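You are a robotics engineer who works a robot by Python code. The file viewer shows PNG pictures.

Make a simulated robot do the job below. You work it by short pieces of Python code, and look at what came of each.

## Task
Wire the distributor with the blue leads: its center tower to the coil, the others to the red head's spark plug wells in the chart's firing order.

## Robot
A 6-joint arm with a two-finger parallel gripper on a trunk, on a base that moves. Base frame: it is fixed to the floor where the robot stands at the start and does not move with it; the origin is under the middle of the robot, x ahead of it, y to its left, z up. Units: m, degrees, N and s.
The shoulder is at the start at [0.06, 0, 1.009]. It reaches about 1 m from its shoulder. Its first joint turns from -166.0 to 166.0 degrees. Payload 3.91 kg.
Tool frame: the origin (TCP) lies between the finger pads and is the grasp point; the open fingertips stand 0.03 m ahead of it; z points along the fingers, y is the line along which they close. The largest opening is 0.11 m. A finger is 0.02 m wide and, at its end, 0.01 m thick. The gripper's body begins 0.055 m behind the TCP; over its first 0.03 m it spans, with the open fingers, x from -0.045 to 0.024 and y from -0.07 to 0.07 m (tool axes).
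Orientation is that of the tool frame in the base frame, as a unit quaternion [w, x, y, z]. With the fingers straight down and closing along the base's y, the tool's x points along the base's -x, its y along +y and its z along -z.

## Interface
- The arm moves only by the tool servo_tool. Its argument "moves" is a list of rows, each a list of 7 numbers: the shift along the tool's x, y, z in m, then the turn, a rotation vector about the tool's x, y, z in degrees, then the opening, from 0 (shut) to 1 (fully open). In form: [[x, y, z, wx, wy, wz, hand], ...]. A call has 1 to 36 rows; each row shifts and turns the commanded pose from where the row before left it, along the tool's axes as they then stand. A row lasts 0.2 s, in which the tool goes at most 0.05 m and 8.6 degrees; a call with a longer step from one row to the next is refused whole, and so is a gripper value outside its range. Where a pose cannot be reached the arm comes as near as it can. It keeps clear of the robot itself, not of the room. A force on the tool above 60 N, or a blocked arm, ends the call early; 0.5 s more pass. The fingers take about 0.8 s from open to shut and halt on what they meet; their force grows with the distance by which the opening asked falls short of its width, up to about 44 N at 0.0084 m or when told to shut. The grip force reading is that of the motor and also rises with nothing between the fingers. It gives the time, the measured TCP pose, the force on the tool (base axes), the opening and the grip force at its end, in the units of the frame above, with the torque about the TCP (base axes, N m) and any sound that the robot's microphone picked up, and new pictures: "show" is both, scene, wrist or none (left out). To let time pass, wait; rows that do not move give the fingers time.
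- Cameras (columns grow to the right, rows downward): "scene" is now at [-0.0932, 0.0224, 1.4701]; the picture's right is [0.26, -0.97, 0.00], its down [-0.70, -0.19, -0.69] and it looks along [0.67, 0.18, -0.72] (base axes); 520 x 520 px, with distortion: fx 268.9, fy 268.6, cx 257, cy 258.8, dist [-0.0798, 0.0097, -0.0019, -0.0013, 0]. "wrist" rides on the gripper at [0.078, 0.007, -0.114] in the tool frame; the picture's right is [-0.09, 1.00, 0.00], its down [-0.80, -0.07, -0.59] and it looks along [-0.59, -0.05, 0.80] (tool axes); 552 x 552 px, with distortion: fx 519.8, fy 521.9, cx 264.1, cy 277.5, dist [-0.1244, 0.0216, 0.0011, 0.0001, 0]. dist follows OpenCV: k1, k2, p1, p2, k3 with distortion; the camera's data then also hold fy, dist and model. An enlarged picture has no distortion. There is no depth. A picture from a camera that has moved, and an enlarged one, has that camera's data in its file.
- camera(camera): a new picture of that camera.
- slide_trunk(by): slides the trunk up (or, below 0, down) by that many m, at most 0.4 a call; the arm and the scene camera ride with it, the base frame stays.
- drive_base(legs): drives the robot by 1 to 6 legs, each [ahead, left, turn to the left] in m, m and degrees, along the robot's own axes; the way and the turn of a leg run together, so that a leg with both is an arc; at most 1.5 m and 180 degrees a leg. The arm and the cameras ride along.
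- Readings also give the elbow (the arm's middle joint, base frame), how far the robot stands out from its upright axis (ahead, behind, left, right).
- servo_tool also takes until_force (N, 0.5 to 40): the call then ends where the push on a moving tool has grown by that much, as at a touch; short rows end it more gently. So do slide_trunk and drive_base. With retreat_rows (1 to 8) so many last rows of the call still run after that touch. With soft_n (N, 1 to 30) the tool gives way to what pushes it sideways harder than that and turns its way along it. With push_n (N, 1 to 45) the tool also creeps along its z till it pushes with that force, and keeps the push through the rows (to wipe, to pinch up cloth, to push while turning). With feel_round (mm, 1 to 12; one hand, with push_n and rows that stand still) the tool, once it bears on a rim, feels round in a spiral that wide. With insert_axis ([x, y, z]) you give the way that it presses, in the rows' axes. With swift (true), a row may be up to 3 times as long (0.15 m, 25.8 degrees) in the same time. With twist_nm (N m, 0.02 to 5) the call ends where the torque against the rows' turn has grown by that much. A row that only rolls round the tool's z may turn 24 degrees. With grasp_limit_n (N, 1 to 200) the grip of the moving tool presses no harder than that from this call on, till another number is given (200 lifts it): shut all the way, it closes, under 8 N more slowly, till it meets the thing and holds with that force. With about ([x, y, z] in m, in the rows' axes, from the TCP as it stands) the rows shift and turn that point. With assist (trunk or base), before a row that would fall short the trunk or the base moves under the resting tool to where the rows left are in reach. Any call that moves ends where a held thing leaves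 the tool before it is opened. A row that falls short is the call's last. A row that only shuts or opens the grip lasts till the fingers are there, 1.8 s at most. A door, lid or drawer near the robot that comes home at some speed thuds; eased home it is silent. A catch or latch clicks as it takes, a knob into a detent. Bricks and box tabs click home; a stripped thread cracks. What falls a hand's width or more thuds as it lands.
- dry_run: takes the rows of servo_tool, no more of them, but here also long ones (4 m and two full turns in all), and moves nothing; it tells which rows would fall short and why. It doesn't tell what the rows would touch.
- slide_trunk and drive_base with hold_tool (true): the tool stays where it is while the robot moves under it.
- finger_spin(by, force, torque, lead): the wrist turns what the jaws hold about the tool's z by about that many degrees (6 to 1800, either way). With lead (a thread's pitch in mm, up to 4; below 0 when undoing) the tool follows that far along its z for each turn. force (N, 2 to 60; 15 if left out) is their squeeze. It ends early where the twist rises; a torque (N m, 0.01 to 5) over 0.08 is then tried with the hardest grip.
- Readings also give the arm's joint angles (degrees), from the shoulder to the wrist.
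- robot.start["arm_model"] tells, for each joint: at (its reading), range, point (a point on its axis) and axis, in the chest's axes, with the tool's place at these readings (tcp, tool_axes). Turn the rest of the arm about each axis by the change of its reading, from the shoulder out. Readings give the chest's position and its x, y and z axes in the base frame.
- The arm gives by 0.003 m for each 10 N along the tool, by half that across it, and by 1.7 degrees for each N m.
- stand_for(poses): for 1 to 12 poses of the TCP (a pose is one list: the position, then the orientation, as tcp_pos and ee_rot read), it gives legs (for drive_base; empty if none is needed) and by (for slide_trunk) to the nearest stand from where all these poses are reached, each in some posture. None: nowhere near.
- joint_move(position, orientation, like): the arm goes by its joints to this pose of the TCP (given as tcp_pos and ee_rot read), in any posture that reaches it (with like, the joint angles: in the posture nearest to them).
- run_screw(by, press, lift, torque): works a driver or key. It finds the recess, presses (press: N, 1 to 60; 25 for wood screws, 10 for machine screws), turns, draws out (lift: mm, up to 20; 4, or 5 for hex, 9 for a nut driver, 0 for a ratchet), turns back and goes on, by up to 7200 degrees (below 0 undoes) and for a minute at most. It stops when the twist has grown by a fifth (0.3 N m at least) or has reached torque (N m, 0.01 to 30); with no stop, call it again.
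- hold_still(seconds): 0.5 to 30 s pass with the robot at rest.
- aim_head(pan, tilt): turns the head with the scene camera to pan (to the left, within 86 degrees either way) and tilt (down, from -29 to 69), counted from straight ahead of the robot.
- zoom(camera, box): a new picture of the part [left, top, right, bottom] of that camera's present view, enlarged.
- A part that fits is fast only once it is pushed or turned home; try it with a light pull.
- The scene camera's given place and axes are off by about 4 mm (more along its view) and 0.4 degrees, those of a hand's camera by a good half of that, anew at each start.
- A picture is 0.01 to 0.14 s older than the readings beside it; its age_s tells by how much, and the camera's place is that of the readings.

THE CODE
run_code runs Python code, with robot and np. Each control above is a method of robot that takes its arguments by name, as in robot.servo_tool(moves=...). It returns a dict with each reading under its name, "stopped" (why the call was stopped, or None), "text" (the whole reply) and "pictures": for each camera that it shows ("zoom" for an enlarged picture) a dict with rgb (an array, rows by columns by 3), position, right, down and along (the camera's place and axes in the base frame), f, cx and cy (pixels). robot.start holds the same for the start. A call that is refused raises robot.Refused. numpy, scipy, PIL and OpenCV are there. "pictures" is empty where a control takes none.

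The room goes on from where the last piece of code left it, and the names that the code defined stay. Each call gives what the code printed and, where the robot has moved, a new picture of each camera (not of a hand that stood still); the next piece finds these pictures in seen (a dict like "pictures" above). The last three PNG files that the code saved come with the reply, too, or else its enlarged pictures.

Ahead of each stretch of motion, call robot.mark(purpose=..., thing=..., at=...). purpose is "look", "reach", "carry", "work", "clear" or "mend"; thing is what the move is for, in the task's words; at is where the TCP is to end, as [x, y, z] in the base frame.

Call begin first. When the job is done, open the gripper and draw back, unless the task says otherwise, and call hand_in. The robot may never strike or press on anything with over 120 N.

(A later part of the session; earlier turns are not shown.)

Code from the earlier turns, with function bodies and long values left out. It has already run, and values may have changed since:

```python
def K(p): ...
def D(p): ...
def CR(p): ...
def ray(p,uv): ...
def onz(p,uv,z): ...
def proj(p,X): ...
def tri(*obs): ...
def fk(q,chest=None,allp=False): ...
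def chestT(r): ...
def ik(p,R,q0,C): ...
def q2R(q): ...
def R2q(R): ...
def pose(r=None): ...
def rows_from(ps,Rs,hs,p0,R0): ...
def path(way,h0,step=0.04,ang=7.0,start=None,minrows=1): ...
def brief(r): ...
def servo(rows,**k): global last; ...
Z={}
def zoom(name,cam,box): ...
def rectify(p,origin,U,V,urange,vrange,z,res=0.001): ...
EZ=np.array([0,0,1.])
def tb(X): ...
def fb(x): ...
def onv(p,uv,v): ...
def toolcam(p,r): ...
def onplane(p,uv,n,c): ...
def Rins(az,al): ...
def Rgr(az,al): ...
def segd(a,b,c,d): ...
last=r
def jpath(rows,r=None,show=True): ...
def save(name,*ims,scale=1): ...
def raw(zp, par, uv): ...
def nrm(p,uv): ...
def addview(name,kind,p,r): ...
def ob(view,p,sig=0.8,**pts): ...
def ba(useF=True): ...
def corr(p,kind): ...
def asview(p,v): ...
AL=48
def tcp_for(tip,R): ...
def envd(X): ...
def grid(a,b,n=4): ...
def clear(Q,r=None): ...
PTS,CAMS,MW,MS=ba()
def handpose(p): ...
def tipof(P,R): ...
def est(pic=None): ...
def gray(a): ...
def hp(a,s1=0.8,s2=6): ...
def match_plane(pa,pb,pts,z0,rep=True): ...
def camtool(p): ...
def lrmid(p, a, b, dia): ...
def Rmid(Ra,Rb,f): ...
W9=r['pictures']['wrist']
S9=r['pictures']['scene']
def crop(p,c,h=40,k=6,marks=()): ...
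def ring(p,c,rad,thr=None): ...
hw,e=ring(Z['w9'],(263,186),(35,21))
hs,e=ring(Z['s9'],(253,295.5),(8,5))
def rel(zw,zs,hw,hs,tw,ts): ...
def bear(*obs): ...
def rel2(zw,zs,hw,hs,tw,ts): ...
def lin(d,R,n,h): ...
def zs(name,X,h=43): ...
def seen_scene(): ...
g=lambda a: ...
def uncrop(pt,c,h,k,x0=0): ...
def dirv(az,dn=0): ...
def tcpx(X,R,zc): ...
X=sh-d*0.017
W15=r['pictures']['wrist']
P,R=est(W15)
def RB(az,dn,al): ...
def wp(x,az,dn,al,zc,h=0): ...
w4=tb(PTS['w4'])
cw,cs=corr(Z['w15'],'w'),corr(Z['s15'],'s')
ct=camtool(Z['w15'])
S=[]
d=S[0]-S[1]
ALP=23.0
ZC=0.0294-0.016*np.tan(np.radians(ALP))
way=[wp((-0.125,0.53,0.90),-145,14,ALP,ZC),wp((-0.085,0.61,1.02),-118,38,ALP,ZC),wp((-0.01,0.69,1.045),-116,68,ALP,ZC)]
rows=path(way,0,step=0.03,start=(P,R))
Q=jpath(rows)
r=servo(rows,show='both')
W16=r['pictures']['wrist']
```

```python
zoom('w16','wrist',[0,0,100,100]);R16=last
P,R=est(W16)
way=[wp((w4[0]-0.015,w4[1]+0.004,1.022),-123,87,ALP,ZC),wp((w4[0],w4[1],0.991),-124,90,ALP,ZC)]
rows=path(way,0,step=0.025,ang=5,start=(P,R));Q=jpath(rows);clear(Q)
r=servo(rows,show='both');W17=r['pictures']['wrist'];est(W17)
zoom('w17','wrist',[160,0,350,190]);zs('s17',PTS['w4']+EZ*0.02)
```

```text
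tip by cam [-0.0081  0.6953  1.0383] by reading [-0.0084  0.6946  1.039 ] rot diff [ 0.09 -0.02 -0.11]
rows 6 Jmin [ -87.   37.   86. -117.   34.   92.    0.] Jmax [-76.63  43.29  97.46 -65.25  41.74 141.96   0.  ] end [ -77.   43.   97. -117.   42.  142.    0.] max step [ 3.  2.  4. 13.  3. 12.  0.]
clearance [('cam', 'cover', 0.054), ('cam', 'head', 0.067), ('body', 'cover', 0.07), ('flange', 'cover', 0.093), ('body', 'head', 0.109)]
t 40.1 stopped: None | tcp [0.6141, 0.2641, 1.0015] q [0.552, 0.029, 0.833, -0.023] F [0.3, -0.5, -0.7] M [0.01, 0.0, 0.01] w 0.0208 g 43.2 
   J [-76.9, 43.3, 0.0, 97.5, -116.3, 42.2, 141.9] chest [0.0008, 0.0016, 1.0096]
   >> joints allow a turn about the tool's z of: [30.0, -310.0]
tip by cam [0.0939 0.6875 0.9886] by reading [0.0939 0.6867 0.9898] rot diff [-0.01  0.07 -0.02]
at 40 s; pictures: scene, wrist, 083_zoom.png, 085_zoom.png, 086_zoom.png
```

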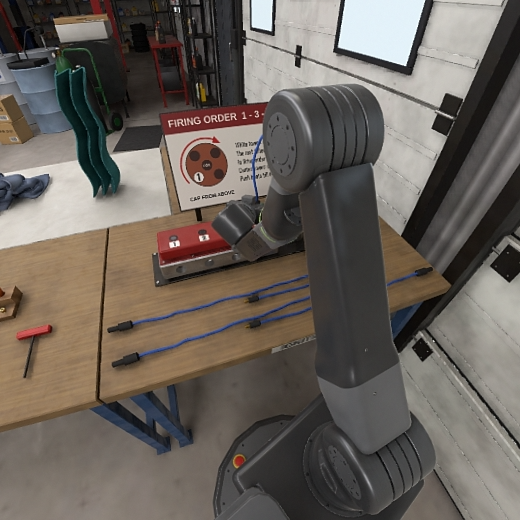

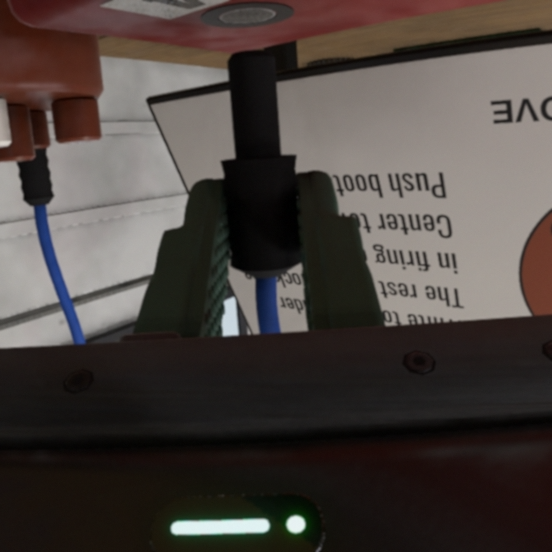

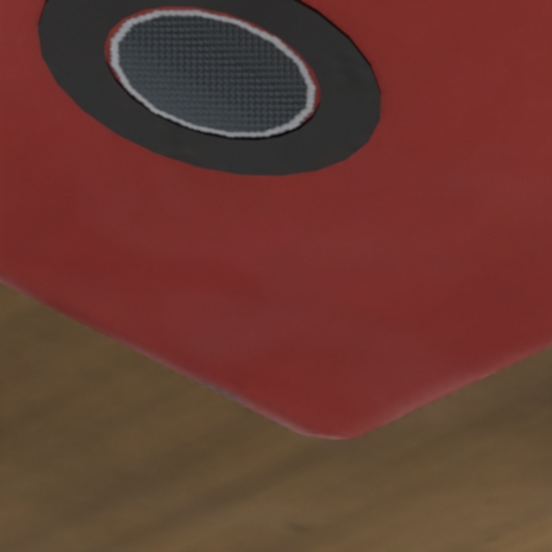

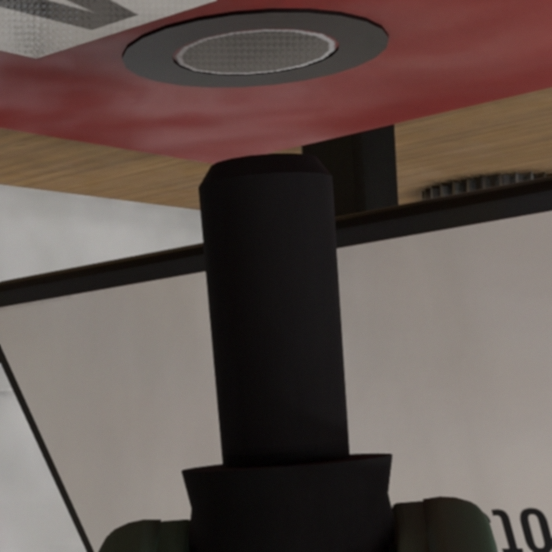

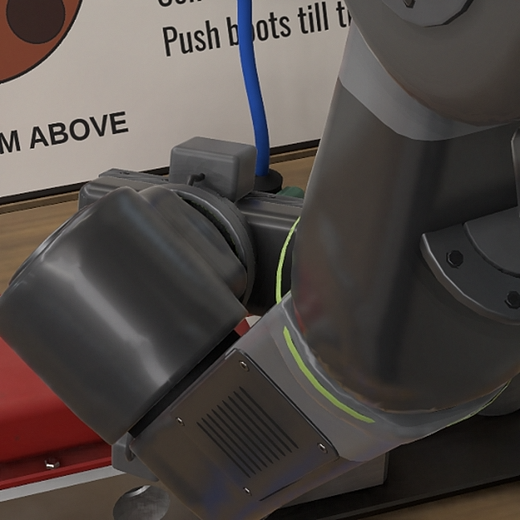

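```python
addview('W9','w',W9,None);addview('S9','s',S9,None);addview('W16','w',W16,None);addview('W17','w',W17,None)
ob('W9',Z['w9'],t4=tuple(hw),tc=tuple(ring(Z['w9'],(483,130),(40,25))[0]));ob('W9',W9,sig=.6,t3=(385,82))
ob('S9',Z['s9'],t4=tuple(hs),**{k:tuple(ring(Z['s9'],c,(8,5))[0]) for k,c in dict(t3=(180,310),tc=(235,316),t2=(291,341)).items()})
ob('W16',Z['w16'],sig=2,w4=(212,73));h17,e=ring(Z['w17'],(255,52),(80,21));print(e);ob('W17',Z['w17'],sig=1,w4=(255,52))
PTS,CAMS,MW,MS=ba()
for k in('t1','t2','t3','t4','tc','w1','w2','w3','w4','coil','boltR'): print(k,tb(PTS[k]))
cw=asview(Z['w17'],'W17')
tipc=lrmid(cw,(199,192),(333,180),0.0136);shc=lrmid(cw,(182,470),(392,455),0.0225)
print('stem',tb(tipc),'shoulder',tb(shc),'well',tb(PTS['w4']))
ring_c=lrmid(cw,(121,58),(389,38),0.0265);print('ring by size',tb(ring_c))
c3=asview(Z['w3a'],'W3');print('ring dia',np.linalg.norm(onz(c3,(81,307),PTS['w4'][2])-onz(c3,(169,308),PTS['w4'][2])),np.linalg.norm(onz(c3,(370,251),PTS['w4'][2])-onz(c3,(462,251),PTS['w4'][2])),'hole',np.linalg.norm(onz(c3,(99,307),PTS['w4'][2])-onz(c3,(151,308),PTS['w4'][2])))
Pn,Rn=handpose(W17);dP=CAMS['W17'][0]-corr(W17,'w')['position'];print('model tip',tb(Pn+dP+Rn@np.array([0.016+0.0305*np.cos(np.radians(23)),0,0.0294+0.0305*np.sin(np.radians(23))])),dP)
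```

```text
((255.24575805664062, 51.36868667602539), (41.021888732910156, 153.4825897216797), 85.5096206665039)
cost 39.50057108689631 wrist mount [-0.0001  0.0009 -0.0019] [ 0.1261 -0.0094 -0.1318] scene [ 0.0056 -0.0025  0.0038] [ 0.1655  0.1027 -0.2164] finger [-0.0003  0.0002  0.0001] cam in tool [ 0.0781  0.0072 -0.1158]
big [('W2', 'Etip', np.float64(4.2)), ('W4', 'w4', np.float64(3.2)), ('W9', 't3', np.float64(2.5))]
t1 [0.2148 0.6587 0.9605]
t2 [0.2615 0.659  0.9604]
t3 [0.2145 0.7053 0.9606]
t4 [0.2611 0.7057 0.9604]
tc [0.238  0.6822 0.9665]
w1 [-0.1748  0.6805  0.9329]
w2 [-0.0865  0.6811  0.933 ]
w3 [0.0019 0.6816 0.933 ]
w4 [0.0904 0.6822 0.9329]
coil [0.3892 0.6852 0.9547]
boltR [0.4483 0.6184 0.829 ]
stem [0.0878 0.679  0.9464] shoulder [0.0891 0.6808 0.9738] well [0.0904 0.6822 0.9329]
ring by size [0.0877 0.6787 0.9337]
ring dia 0.026695161099510714 0.02698483410523594 hole 0.01577243977081569
model tip [0.09   0.6819 0.9431] [-0.0001  0.0003 -0.0005]
at 40 s; pictures: none, as the robot has not moved
```

```python
P,R=pose()
robot.mark(purpose='work',thing='push the plug boot into well 4 till it clicks',at=[float(x) for x in P-EZ*0.041])
rows=lin(fb((0.0003,0.0002,-0.008)),R,2,0)+lin(-EZ*0.027,R,9,0)+lin(-EZ*0.015,R,10,0)
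r=servo(rows,until_force=22,show='both');W18=r['pictures']['wrist'];est(W18)
zoom('w18','wrist',[150,70,380,300])
```

```text
t 45.3 stopped: stopped in row 21: the force on the tool changed by as much as was asked; the commanded pose now lies on the row's line, as far along as the tool got | tcp [0.6145, 0.2645, 0.9604] q [0.558, 0.03, 0.829, -0.022] F [-1.9, -1.4, 0.8] M [-0.08, -0.24, -0.01] w 0.0208 g 43.9 
   J [-76.3, 47.9, 0.0, 98.0, -121.9, 45.0, 148.9] chest [0.0005, 0.0015, 1.0093]
   >> joints allow a turn about the tool's z of: [20.0, -320.0]
   >> heard: snap
   >> stopped in row 21: the force on the tool changed by as much as was asked; the commanded pose now lies on the row's line, as far along as the tool got
tip by cam [0.0936 0.6869 0.9486] by reading [0.0939 0.6874 0.9491] rot diff [-0.11 -0.07  0.1 ]
at 45 s; pictures: scene, wrist, 089_zoom.png
```

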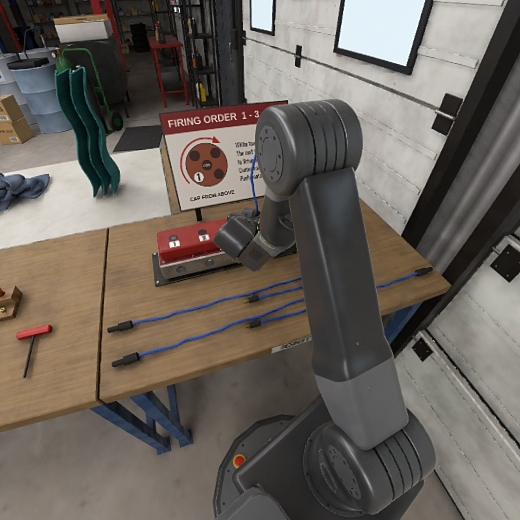

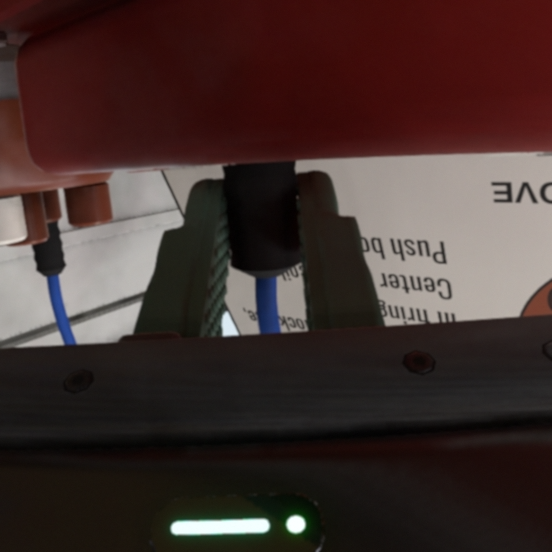

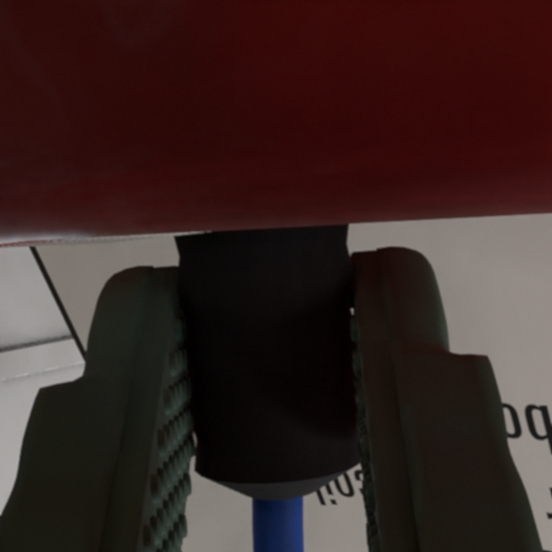

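```python
P,R=pose()
robot.mark(purpose='work',thing='light pull on the boot in well 4',at=[float(x) for x in P+EZ*0.001])
r=servo(lin(EZ*0.0028,R,2,0)+lin(EZ*0,R,3,0),show='wrist');est(r['pictures']['wrist'])
zoom('w19','wrist',[150,70,380,300])
P,R=pose();Pr=P-R[:,2]*0.045
Rg=Rgr(0,AL);hov=tcp_for(fb((0.228,0.496,0.885)),Rg)
Rm=Rmid(R,Rg,.5)
rows=path([(Pr,R,.28),(tcp_for(fb((0.13,0.55,0.99)),Rm),Rm,.28),(hov,Rg,.28)],.28,step=0.04,start=(P,R));Q=jpath(rows);clear(Q);print(Q.round())
```

```text
t 46.4 stopped: None | tcp [0.615, 0.2643, 0.9608] q [0.552, 0.032, 0.833, -0.023] F [-2.0, 0.7, -6.2] M [-0.02, -0.28, 0.04] w 0.0208 g 44.1 
   J [-76.3, 47.6, 0.0, 98.0, -121.2, 44.1, 148.3] chest [0.0009, 0.0019, 1.0095]
   >> mean force: [-2.37, -0.3, -5.2]
   >> joints allow a turn about the tool's z of: [20.0, -320.0]
tip by cam [0.0948 0.6876 0.9492] by reading [0.0943 0.6875 0.9491] rot diff [ 0.17 -0.04  0.02]
rows 23 Jmin [ -81.   28.  100. -118.   31.  -39.    0.] Jmax [-74.51  45.89 107.96 -47.44  57.47 147.89   0.  ] end [-75.  46. 102. -62.  57. -39.   0.] max step [ 1.  3.  1.  8.  3. 14.  0.]
clearance [('body', 'cover', 0.047), ('body', 'head', 0.055), ('cam', 'cover', 0.076), ('cam', 'head', 0.077), ('body', 'dist', 0.081)]
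[[ -80.   44.  103. -118.   46.  148.    0.]
 [ -80.   41.  104. -115.   44.  140.    0.]
 [ -81.   39.  105. -112.   41.  131.    0.]
 [ -80.   37.  106. -108.   38.  121.    0.]
 [ -80.   35.  107. -103.   35.  110.    0.]
 [ -80.   33.  108.  -97.   33.   98.    0.]
 [ -80.   31.  108.  -90.   32.   85.    0.]
 [ -80.   30.  108.  -82.   31.   71.    0.]
 [ -80.   29.  107.  -74.   32.   57.    0.]
 [ -80.   28.  106.  -66.   34.   44.    0.]
 [ -80.   28.  105.  -60.   36.   31.    0.]
 [ -80.   28.  104.  -55.   38.   20.    0.]
 [ -79.   28.  103.  -51.   41.   10.    0.]
 [ -79.   29.  102.  -49.   44.    2.    0.]
 [ -79.   30.  101.  -48.   46.   -5.    0.]
 [ -78.   31.  100.  -47.   49.  -12.    0.]
 [ -78.   32.  100.  -48.   50.  -17.    0.]
 [ -77.   34.  100.  -49.   52.  -22.    0.]
 [ -77.   36.  100.  -51.   53.  -26.    0.]
 [ -76.   38.  101.  -53.   55.  -30.    0.]
 [ -76.   40.  101.  -55.   56.  -33.    0.]
 [ -75.   43.  102.  -58.   57.  -36.    0.]
 [ -75.   46.  102.  -62.   57.  -39.    0.]]
at 46 s; pictures: scene, wrist, 092_zoom.png
```

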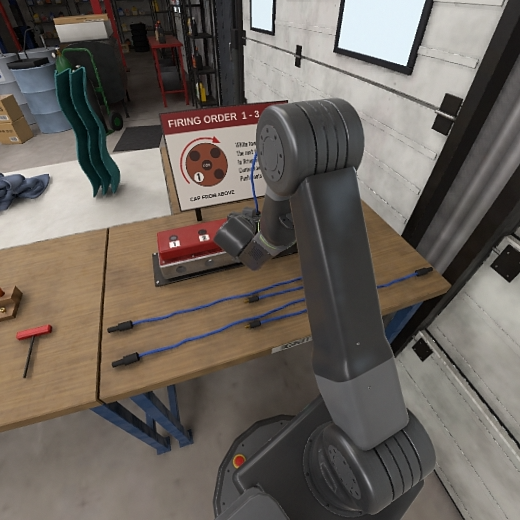

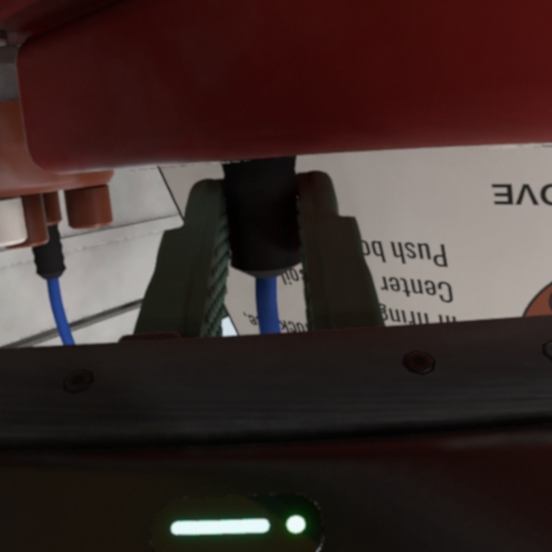

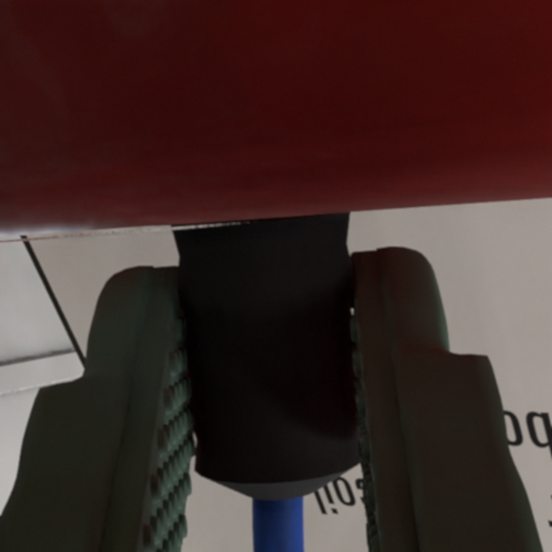

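```python
def release(op,back=0.045,thing='boot',unload=0.002):
    P,R=pose();robot.mark(purpose='clear',thing=thing,at=[float(x) for x in P-R[:,2]*back])
    r=servo([[*map(float,R.T@(-EZ*unload)),0,0,0,0],[0,0,0,0,0,0,op],[0,0,-back/3,0,0,0,op],[0,0,-back*2/3,0,0,0,op]],show='both');return r
r=release(0.28,thing='boot in well 4');P,R=est(r['pictures']['wrist']);Wr=r['pictures']['wrist']
Rm=Rmid(R,Rg,.5)
rows=path([(tcp_for(fb((0.13,0.55,0.99)),Rm),Rm,.28),(hov,Rg,.28)],.28,step=0.04,ang=8,start=(P,R));Q=jpath(rows);clear(Q)
robot.mark(purpose='reach',thing='pin boot of the lead for cylinder 3',at=[float(x) for x in tcp_for(fb((0.229,0.496,0.828)),Rg)])
r=servo(rows,show='both');W20=r['pictures']['wrist'];est(W20)
zoom('w20','wrist',[172,150,352,330]);zoom('s20','scene',[190,90,370,270])
```

```text
t 48.1 stopped: None | tcp [0.5752, 0.2662, 0.9767] q [0.552, 0.031, 0.833, -0.023] F [-0.6, 0.1, -0.5] M [0.02, -0.04, 0.01] w 0.0307 g 0.1 
   J [-79.8, 43.6, 0.0, 103.1, -118.3, 46.3, 148.3] chest [0.0006, 0.0016, 1.0095]
   >> joints allow a turn about the tool's z of: [20.0, -320.0]
tip by cam [0.0731 0.6542 0.965 ] by reading [0.0727 0.654  0.965 ] rot diff [ 0.13 -0.05 -0.02]
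rows 19 Jmin [ -80.   28.  100. -116.   31.  -39.    0.] Jmax [-74.71  45.91 108.39 -47.32  57.71 138.18   0.  ] end [-75.  46. 102. -61.  58. -39.   0.] max step [ 1.  3.  2. 10.  4. 16.  0.]
clearance [('body', 'head', 0.056), ('body', 'cover', 0.06), ('body', 'dist', 0.081), ('body', 'table', 0.097), ('cam', 'cover', 0.101)]
t 52.5 stopped: None | tcp [0.5305, 0.0708, 0.9065] q [0.206, 0.791, -0.457, 0.352] F [0.8, 0.6, -0.5] M [-0.01, -0.01, 0.0] w 0.0307 g 0.1 
   J [-74.8, 45.8, 0.0, 101.6, -61.1, 57.9, -39.4] chest [0.0015, 0.0013, 1.0098]
   >> joints allow a turn about the tool's z of: [210.0, -130.0]
tip by cam [0.226  0.4972 0.8867] by reading [0.2263 0.4947 0.8865] rot diff [-0.01  0.01  0.03]
at 53 s; pictures: scene, wrist, 096_zoom.png, 097_zoom.png
```

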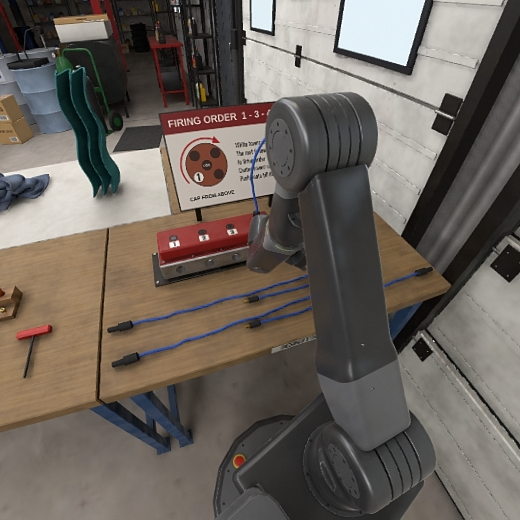

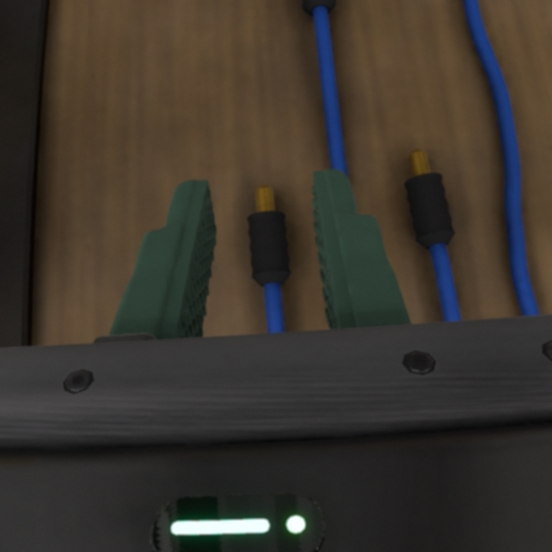

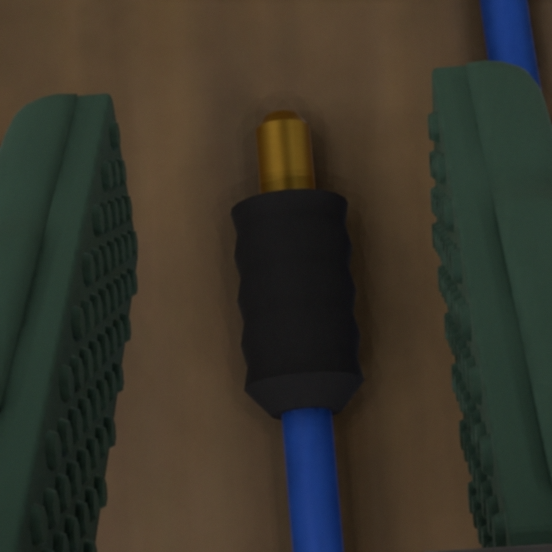

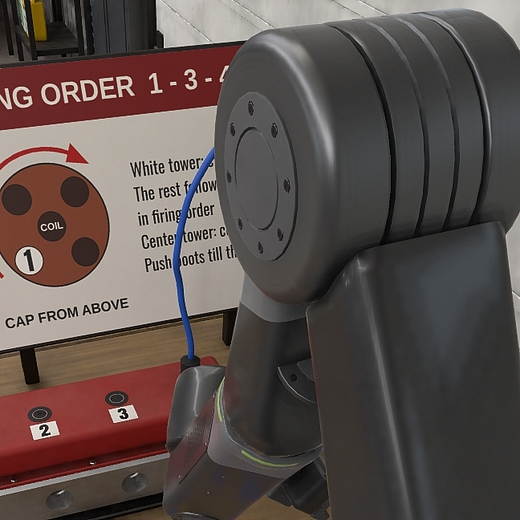

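```python
def flatboot(zp,sh,bk,z):
    c=corr(zp,'w');a,b,e,f=[onz(c,uv,z) for uv in (*sh,*bk)];S_=(a+b)/2;B_=(e+f)/2;d=tb(S_-B_);az=np.degrees(np.arctan2(d[1],d[0]))
    print('shoulder',tb(S_),'dia',round(np.linalg.norm(a-b),4),round(np.linalg.norm(e-f),4),'len',round(np.linalg.norm(d),4),'az',round(az,1));return S_,az
S_,az=flatboot(Z['w20'],((231,211),(347,205)),((244,386),(363,378)),0.8268)
_=flatboot(Z['w5a'],((213,190),(329,187)),((222,368),(341,360)),0.8268)
P,R=est(W20);Rg=Rgr(az,AL);g=S_-dirv(az)*0.0105;g[2]=0.8276
rows=path([(tcp_for(g+EZ*0.02,Rg),Rg,.27),(tcp_for(g,Rg),Rg,.27)],.28,step=0.02,start=(P,R));Q=jpath(rows);clear(Q)
r=servo(rows,show='wrist');W21=r['pictures']['wrist'];est(W21)
zoom('w21','wrist',[172,120,352,300])
```

```text
shoulder [0.2415 0.4988 0.8268] dia 0.0167 0.0167 len 0.0256 az 1.2
shoulder [0.469  0.5321 0.8268] dia 0.0166 0.0167 len 0.0258 az 0.4
tip by cam [0.226  0.4972 0.8867] by reading [0.2263 0.4947 0.8865] rot diff [-0.01  0.01  0.03]
rows 3 Jmin [-74.  48. 102. -68.  53. -37.   0.] Jmax [-73.32  52.73 102.71 -63.65  56.04 -31.16   0.  ] end [-73.  53. 103. -68.  53. -31.   0.] max step [1. 2. 1. 3. 2. 3. 0.]
clearance [('body', 'table', 0.04), ('body', 'head', 0.052), ('body', 'cover', 0.065), ('body', 'dist', 0.078), ('flange', 'table', 0.078)]
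t 53.7 stopped: None | tcp [0.5346, 0.0678, 0.8482] q [0.199, 0.797, -0.447, 0.355] F [-0.4, 0.3, 0.4] M [0.02, 0.01, 0.01] w 0.03 g 0.0 
   J [-73.3, 52.7, 0.0, 103.0, -68.7, 53.0, -30.9] chest [0.0017, 0.0013, 1.0098]
   >> joints allow a turn about the tool's z of: [200.0, -140.0]
tip by cam [0.231  0.4991 0.8279] by reading [0.2309 0.4974 0.8281] rot diff [-0.12 -0.09  0.01]
at 54 s; pictures: scene, wrist, 100_zoom.png
```

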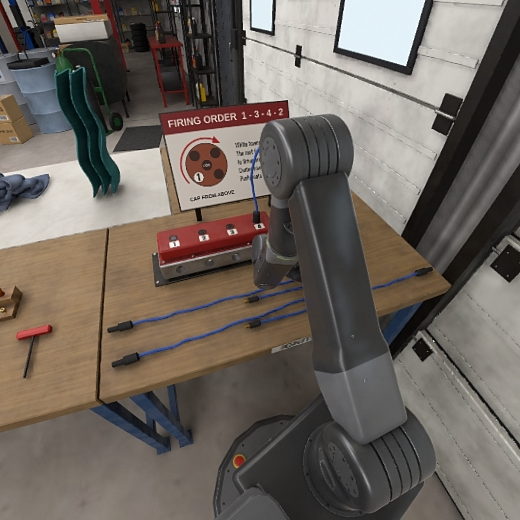

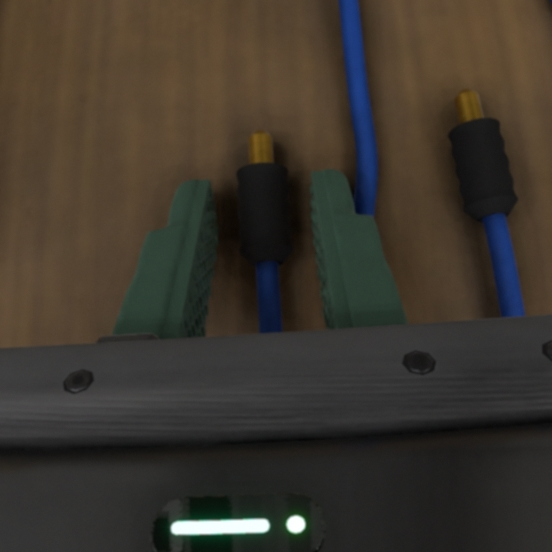

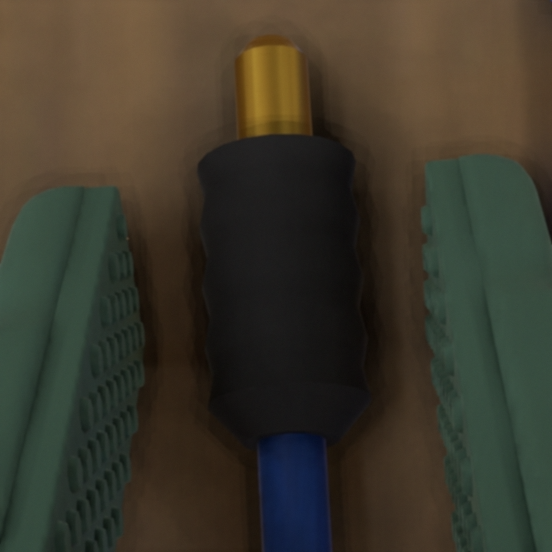

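```python
r=servo([[0,0,0,0,0,0,0]],show='wrist');W22=r['pictures']['wrist'];P,R=est(W22);zoom('w22','wrist',[172,120,352,300])
assert 0.012<r['gripper_width']<0.018
Ri=Rins(-80,AL);t3=PTS['t3'];hov=t3+EZ*0.046
way=[(tcp_for(fb((0.228,0.505,0.89)),Rmid(R,Ri,.1)),Rmid(R,Ri,.1),0),(tcp_for(fb((0.225,0.60,1.025)),Rmid(R,Ri,.7)),Rmid(R,Ri,.7),0),(tcp_for(fb((0.217,0.685,1.018)),Rmid(R,Ri,.97)),Rmid(R,Ri,.97),0),(tcp_for(hov,Ri),Ri,0)]
rows=path(way,0,step=0.028,start=(P,R));Q=jpath(rows);clear(Q)
robot.mark(purpose='carry',thing='pin boot of the lead for cylinder 3, to the back-left tower',at=[float(x) for x in tcp_for(t3+EZ*0.011,Ri)])
r=servo(rows,show='both');W23=r['pictures']['wrist'];S23=r['pictures']['scene'];est(W23)
zoom('w23','wrist',[152,0,372,220]);zs('s23',t3+EZ*0.02)
```

```text
t 55.3 stopped: None | tcp [0.534, 0.0675, 0.8479] q [0.199, 0.797, -0.446, 0.355] F [0.8, -0.4, 0.5] M [0.03, 0.04, 0.0] w 0.0144 g 43.4 
   J [-73.3, 52.6, 0.0, 103.0, -68.6, 53.0, -31.0] chest [0.0017, 0.0013, 1.0098]
   >> mean force: [0.06, -0.23, -0.1]
   >> joints allow a turn about the tool's z of: [200.0, -140.0]
tip by cam [0.2306 0.497  0.8268] by reading [0.2308 0.4968 0.8278] rot diff [ 0.06 -0.02 -0.03]
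rows 18 Jmin [-73.  31.  68. -63.  36. -49.   0.] Jmax [-56.75  48.24 102.05  27.23  54.48 -34.91   0.  ] end [-57.  40.  68.  27.  36. -41.   0.] max step [1. 4. 3. 6. 3. 4. 0.]
clearance [('body', 'head', 0.047), ('body', 'cover', 0.053), ('body', 'table', 0.071), ('body', 'dist', 0.071), ('flange', 'cover', 0.094)]
t 59.4 stopped: None | tcp [0.7018, 0.1528, 1.0301] q [0.336, -0.317, 0.878, 0.125] F [-0.9, -0.4, -0.7] M [-0.06, -0.05, -0.02] w 0.0144 g 44.6 
   J [-56.8, 40.0, 0.0, 67.8, 27.7, 35.8, -40.8] chest [0.002, 0.001, 1.0099]
   >> joints allow a turn about the tool's z of: [210.0, -130.0]
tip by cam [0.2155 0.7053 1.0082] by reading [0.215  0.7039 1.0078] rot diff [ 0.01 -0.02  0.  ]
at 60 s; pictures: scene, wrist, 103_zoom.png, 105_zoom.png, 106_zoom.png
```

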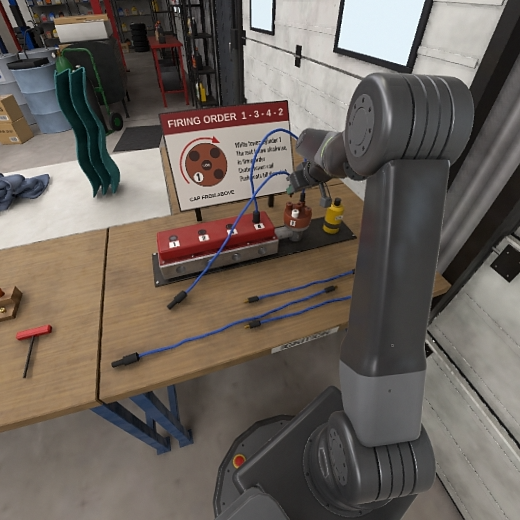

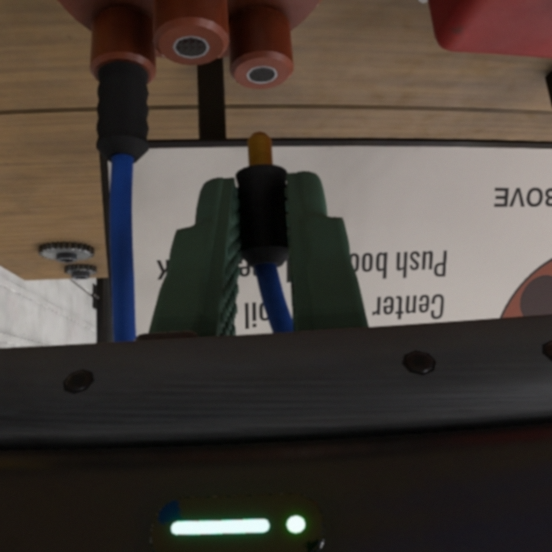

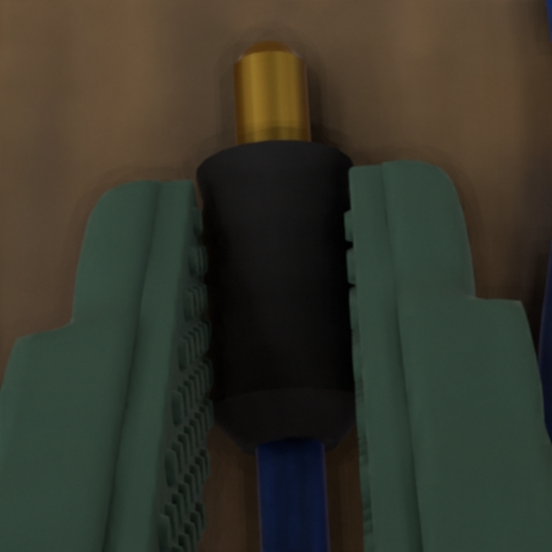

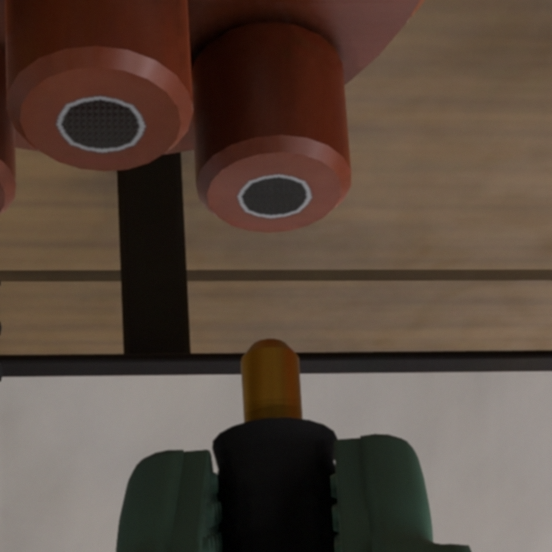

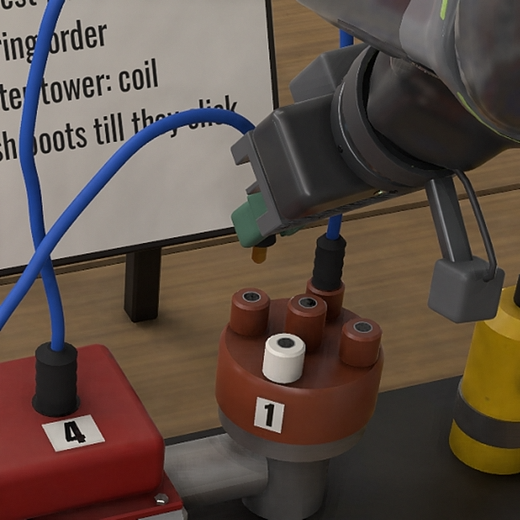

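```python
hw,e=ring(Z['w23'],(275,196),(35,21));print(e)
hs,e=ring(Z['s23'],(251.5,296.5),(8,5));print(e)
def brass_tip(p,c,h,up=False):
    a=p['rgb'].astype(np.float32);x,y=int(c[0]),int(c[1]);s=a[y-h:y+h,x-h:x+h]
    m=(s[...,2]/(s[...,0]+1)<0.25)&(s[...,0]>35)&(s[...,1]/(s[...,0]+1)>0.45)
    ys,xs=np.nonzero(m);return xs+x-h,ys+y-h
for n,c,h in(('s9',(260,253),16),('s23',(259,255),16)):
    xs,ys=brass_tip(Z[n],c,h);k=(ys>ys.max()-8)&(ys<ys.max()-3);print(n,xs[k].mean(),ys[k].mean(),ys.max())
tw=(269.5,345.5);ts=(258.8,261.3)
save('a',crop(Z['s23'],(257,275),45,6,[hs,ts]),crop(Z['w23'],(265,270),135,2,[hw,tw]))
H,T=rel(Z['w23'],Z['s23'],hw,hs,tw,ts);H2,T2=rel2(Z['w23'],Z['s23'],hw,hs,tw,ts)
```

```text
((274.2379150390625, 195.90614318847656), (40.31660079956055, 69.0916748046875), 85.77899169921875)
((251.1363525390625, 296.2726745605469), (9.800335884094238, 17.20311164855957), 93.60330963134766)
s9 260.0 254.5 260
s23 258.1320754716981 256.47169811320754 262
hole [0.2146 0.7063 0.9601] [0.0, 0.0] tip [0.2167 0.7058 0.9831] [0.0001, 0.0001] hole-tip (bench) [-0.0021  0.0005 -0.023 ] tip in tool [ 0.0161 -0.      0.0478]
bearings: hole [0.2146 0.7063 0.96  ] [0.96   0.9601] tip [0.2167 0.7058 0.9831] [0.9831 0.983 ] hole-tip [-0.0021  0.0005 -0.0231] gap by scene 0.0229 tip in tool [ 0.0161 -0.      0.0478]
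at 60 s; pictures: a.png
```

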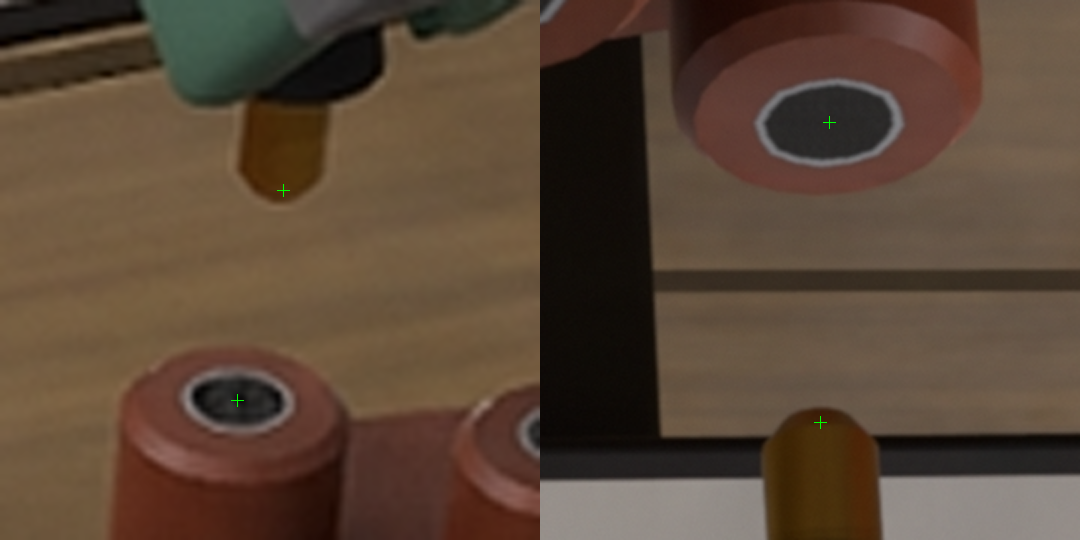

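```python
def press(off,gap,length,thing,over=0.0075,fmax=22):
    """off: sideways correction (bench u,v); gap: tip above the socket; length: of the part that goes in"""
    P,R=pose();robot.mark(purpose='work',thing='push '+thing+' till it clicks',at=[float(x) for x in P+fb((off[0],off[1],-gap-length))])
    a=gap-0.004;rows=lin(fb((off[0],off[1],-a)),R,max(1,int(round(a/0.006))),0)
    b=0.004+length-0.006;rows+=lin(-EZ*b,R,int(round(b/0.0025)),0)
    c=0.006+over;rows+=lin(-EZ*c,R,int(round(c/0.0015)),0)+lin(EZ*0,R,1,0)
    r=servo(rows,until_force=fmax,show='both');est(r['pictures']['wrist']);return r
def tug(thing,r,N=4.5,k=1750.):
    P,R=pose();robot.mark(purpose='work',thing='light pull on '+thing,at=[float(x) for x in P+EZ*0.001])
    up=(max(r['wrist_force'][2],0)+N)/k
    r=servo(lin(EZ*up,R,max(2,int(round(up/0.0025))),0)+lin(EZ*0,R,3,0),show='both');est(r['pictures']['wrist']);return r
r=press((-0.0021,0.0005),0.023,0.0145,'the pin boot into the back-left tower')
if 'snap' in r['text']: r=tug('the boot in the back-left tower',r)
zoom('w24','wrist',[152,60,372,280]);zs('s24',fb((-0.17,0.52,0.84)));zoom('s24b','scene',[150,115,350,315])
```

```text
t 63.6 stopped: None | tcp [0.7017, 0.1547, 0.993] q [0.34, -0.319, 0.876, 0.126] F [-2.3, -0.3, 17.2] M [0.08, -0.11, 0.04] w 0.0144 g 44.1 
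   J [-56.6, 42.7, 0.0, 69.6, 31.7, 31.6, -45.6] chest [0.0001, 0.0002, 1.0092]
   >> joints allow a turn about the tool's z of: [210.0, -120.0]
   >> heard: snap
tip by cam [0.2147 0.7049 0.9705] by reading [0.2132 0.705  0.9709] rot diff [-0.2   0.08 -0.02]
t 65.3 stopped: None | tcp [0.7022, 0.1534, 0.993] q [0.33, -0.32, 0.879, 0.125] F [-3.3, -0.3, -8.6] M [-0.14, 0.15, 0.03] w 0.0144 g 43.9 
   J [-56.8, 42.6, 0.0, 69.1, 29.9, 33.0, -43.7] chest [0.0016, 0.0005, 1.009]
   >> mean force: [-2.39, -1.14, -7.91]
   >> joints allow a turn about the tool's z of: [210.0, -130.0]
tip by cam [0.2141 0.7055 0.9705] by reading [0.2146 0.7043 0.9705] rot diff [-0.07 -0.01 -0.06]
at 65 s; pictures: scene, wrist, 110_zoom.png, 111_zoom.png, 112_zoom.png
```

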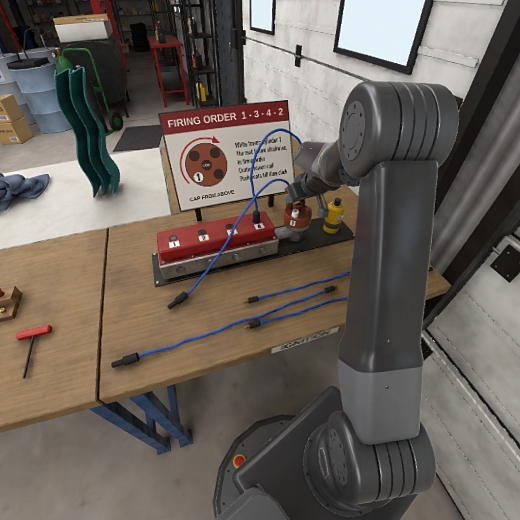

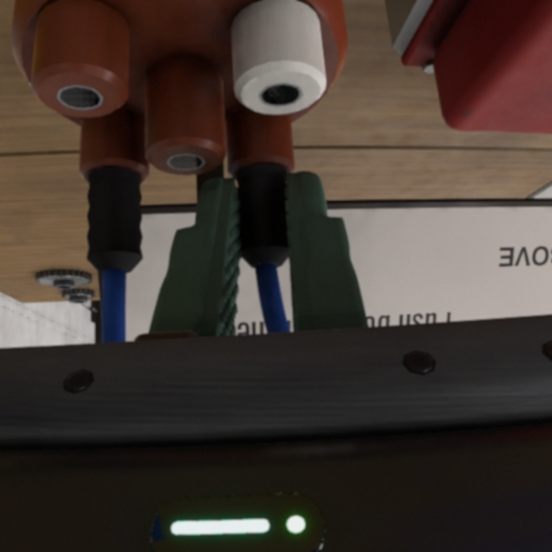

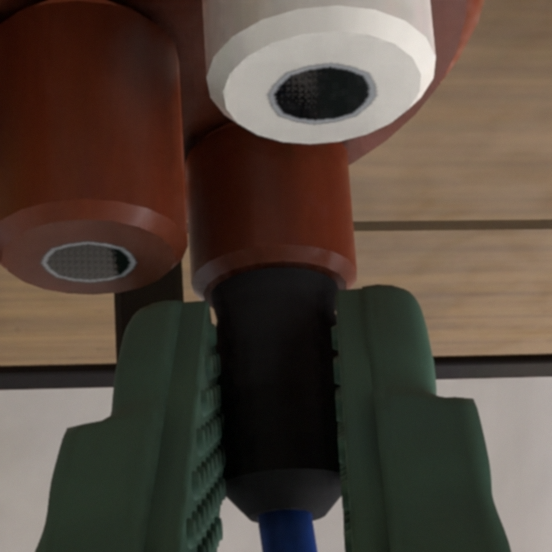

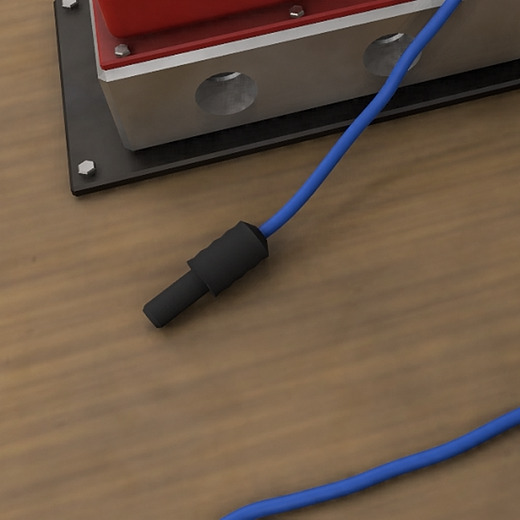

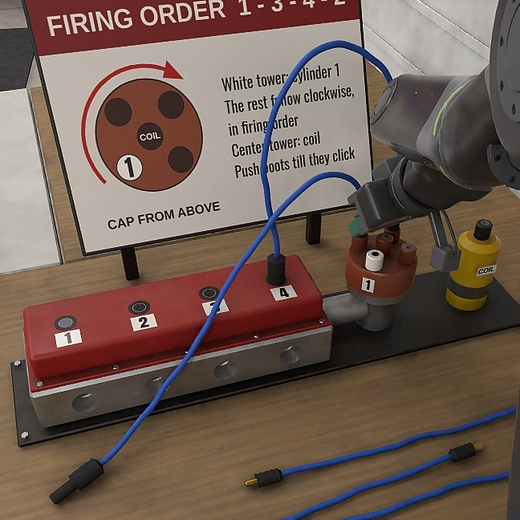

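```python
c=corr(Z['s24'],'s');a,b,e=tb(onz(c,(153,314),.8258)),tb(onz(c,(202,277),.8306)),tb(onz(c,(255,238),.836));azb=np.degrees(np.arctan2(*(a-e)[[1,0]]));print(a,b,e,azb)
r=release(0.225,thing='boot in the back-left tower',unload=0.0035);P,R=est(r['pictures']['wrist'])
Rg=Rgr(azb,14);X=fb(b)-dirv(azb,10)*0.017;xb=tb(X)
Rm=Rmid(R,Rg,.45);Rn=Rmid(R,Rg,.88)
rows=path([(tcp_for(fb((0.10,0.53,1.04)),Rm),Rm,.3),(tcp_for(fb((xb[0]+0.06,0.48,0.97)),Rn),Rn,.35),(tcp_for(X+dirv(azb)*0.008+EZ*0.07,Rg),Rg,.35)],.225,step=0.045,start=(P,R));Q=jpath(rows);clear(Q)
robot.mark(purpose='reach',thing='plug boot of the lead for cylinder 3',at=[float(x) for x in tcpx(X,Rg,ZC)])
r=servo(rows,show='both');W25=r['pictures']['wrist'];est(W25)
zs('s25',X+EZ*0.01);zoom('w25','wrist',[170,40,360,230])
gm=lambda a:(255*(a/255.)**0.6).astype(np.uint8)
save('a',gm(Z['w25']['rgb']),gm(crop(Z['s25'],(260,270),92,3)))
```

```text
[-0.2288  0.5127  0.8258] [-0.203   0.5235  0.8306] [-0.1746  0.5349  0.836 ] -157.65498626445927
t 66.8 stopped: None | tcp [0.6789, 0.1342, 1.0257] q [0.339, -0.317, 0.877, 0.123] F [0.4, 0.3, -0.7] M [0.0, 0.0, 0.01] w 0.0244 g 0.0 
   J [-55.6, 37.2, 0.0, 73.1, 30.1, 33.7, -44.3] chest [0.0019, 0.0003, 1.0089]
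   >> joints allow a turn about the tool's z of: [210.0, -120.0]
tip by cam [0.2199 0.6761 1.0037] by reading [0.2198 0.6749 1.0035] rot diff [-0.2  -0.08 -0.17]
rows 15 Jmin [-98.  19.  72.   0.  35. -31.   0.] Jmax [-57.88  44.1   91.48  22.55  63.42  87.62   0.  ] end [-98.  44.  72.  16.  63.  88.   0.] max step [ 5.  6.  5.  7.  4. 13.  0.]
clearance [('body', 'cover', 0.048), ('body', 'head', 0.084), ('flange', 'cover', 0.113), ('body', 'dist', 0.115), ('cam', 'cover', 0.136)]
t 70.8 stopped: None | tcp [0.3607, 0.4244, 0.9353] q [-0.116, 0.317, 0.941, 0.038] F [-0.7, 0.8, 0.4] M [0.02, 0.0, 0.05] w 0.0385 g 0.2 
   J [-97.5, 43.6, 0.0, 72.3, 15.6, 63.9, 87.4] chest [0.001, 0.0017, 1.0099]
   >> joints allow a turn about the tool's z of: [80.0, -260.0]
tip by cam [-0.1938  0.522   0.9081] by reading [-0.1939  0.5217  0.9062] rot diff [-0.   -0.06  0.08]
at 71 s; pictures: scene, wrist, a.png
```

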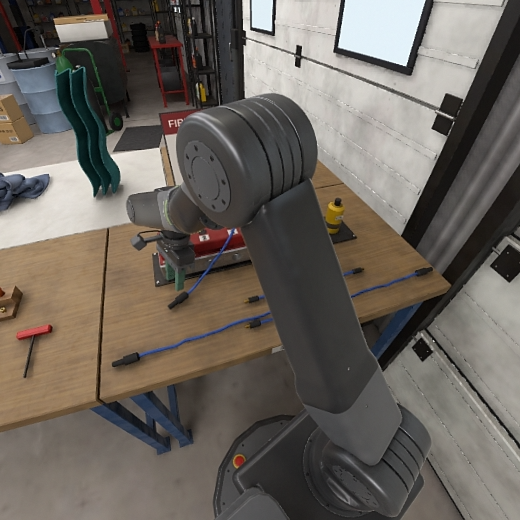

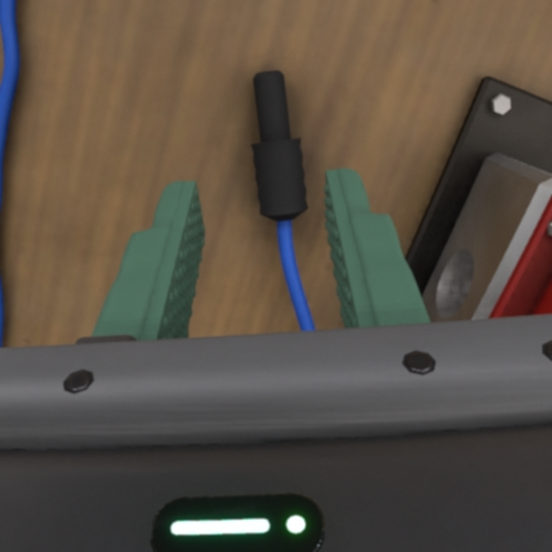

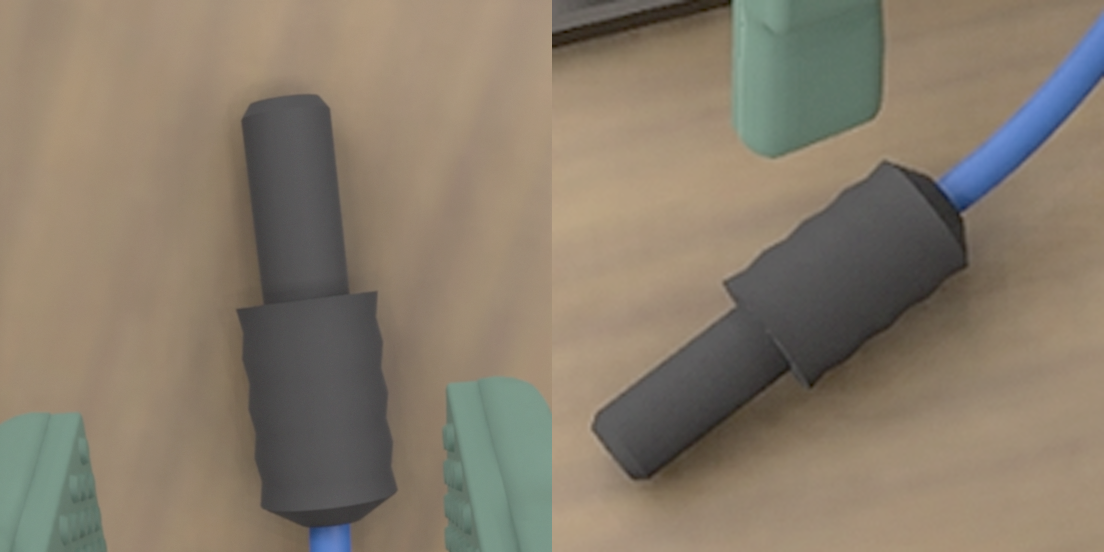

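```python
def bootpose(zw,zsn,pairs,cc=(260,270),h=92,k=3):
    cw,cs=corr(zw,'w'),corr(zsn,'s');S=[]
    for (a,b),(c,d) in pairs:
        c,d=uncrop(c,cc,h,k,552),uncrop(d,cc,h,k,552)
        X,e=tri((cw,np.add(a,b)/2),(cs,np.add(c,d)/2));o,d1=ray(cw,a);_,d2=ray(cw,b);dia=2*np.linalg.norm(X-o)*np.sin(np.arccos(d1@d2)/2)
        Xw=onz(cw,np.add(a,b)/2,X[2]);print(tb(X),e,round(dia,4),'wrist',tb(Xw));S.append(Xw)
    d=tb(S[0]-S[-1]);az=np.degrees(np.arctan2(d[1],d[0]));dn=-np.degrees(np.arcsin(d[2]/np.linalg.norm(d)))
    print('lengths',np.linalg.norm(np.diff(S,axis=0),axis=1),'az',round(az,1),'down',round(dn,1));return S,az,dn
S,az,dn=bootpose(Z['w25'],Z['s25'],[(((242,121),(330,109)),((592,428),(645,479))),(((236,309),(377,291)),((723,284),(811,387))),(((262,508),(397,490)),((885,160),(968,263)))])
P,R=est(W25);sh=onz(corr(Z['w25'],'w'),(306.5,300),0.8305);d=dirv(az,10);X=sh-d*0.0172;print(tb(X))
for be in (13,16,20,25):
    Rg=Rgr(az,be);clear(jpath(path([(tcpx(X,Rg,0.023),Rg,.32)],.35,start=(P,R)),show=False)[-1:])
```

```text
[-0.2292  0.5107  0.8252] [0.0006, 0.0006] 0.0138 wrist [-0.2287  0.5108  0.8252]
[-0.2037  0.5226  0.8302] [0.0, 0.0] 0.0226 wrist [-0.2037  0.5226  0.8302]
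[-0.175   0.5363  0.8346] [0.0001, 0.0001] 0.0224 wrist [-0.1751  0.5363  0.8346]
lengths [0.0281 0.032 ] az -154.6 down 9.0
tip by cam [-0.1938  0.522   0.9081] by reading [-0.1939  0.5217  0.9062] rot diff [-0.   -0.06  0.08]
[-0.1884  0.5299  0.8335]
clearance [('body', 'head', 0.008), ('body', 'cover', 0.008), ('flange', 'cover', 0.056), ('flange', 'head', 0.072), ('cam', 'cover', 0.086)]
clearance [('body', 'head', 0.004), ('body', 'cover', 0.006), ('flange', 'cover', 0.052), ('flange', 'head', 0.068), ('cam', 'cover', 0.084)]
clearance [('body', 'head', 0.0), ('body', 'cover', 0.004), ('flange', 'cover', 0.046), ('flange', 'head', 0.063), ('body', 'table', 0.08)]
clearance [('body', 'head', 0.0), ('body', 'cover', 0.001), ('flange', 'cover', 0.039), ('flange', 'head', 0.056), ('body', 'table', 0.074)]
at 71 s; pictures: none, as the robot has not moved
```

```python
Rg=Rgr(az,13);azg=az
rows=path([(tcpx(X+EZ*0.03,Rg,0.023),Rg,.32),(tcpx(X,Rg,0.023),Rg,.32)],.35,step=0.022,start=(P,R))
r=servo(rows+[[0,0,0,0,0,0,.32],[0,0,0,0,0,0,0]],show='both');W26=r['pictures']['wrist'];P,R=est(W26)
zs('s26',X+EZ*0.01);zoom('w26','wrist',[140,35,390,285])
```

```text
t 72.8 stopped: None | tcp [0.3681, 0.4259, 0.856] q [-0.107, 0.296, 0.949, 0.035] F [1.5, 0.1, 0.1] M [-0.04, 0.0, 0.0] w 0.0201 g 43.6 
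   J [-97.2, 51.4, 0.0, 73.3, 15.7, 55.7, 82.4] chest [0.0011, 0.0019, 1.0099]
   >> mean force: [-0.15, 0.1, -0.16]
   >> joints allow a turn about the tool's z of: [90.0, -250.0]
tip by cam [-0.1911  0.5317  0.8251] by reading [-0.1909  0.5289  0.8268] rot diff [0.07 0.01 0.1 ]
at 73 s; pictures: scene, wrist, 120_zoom.png, 121_zoom.png
```

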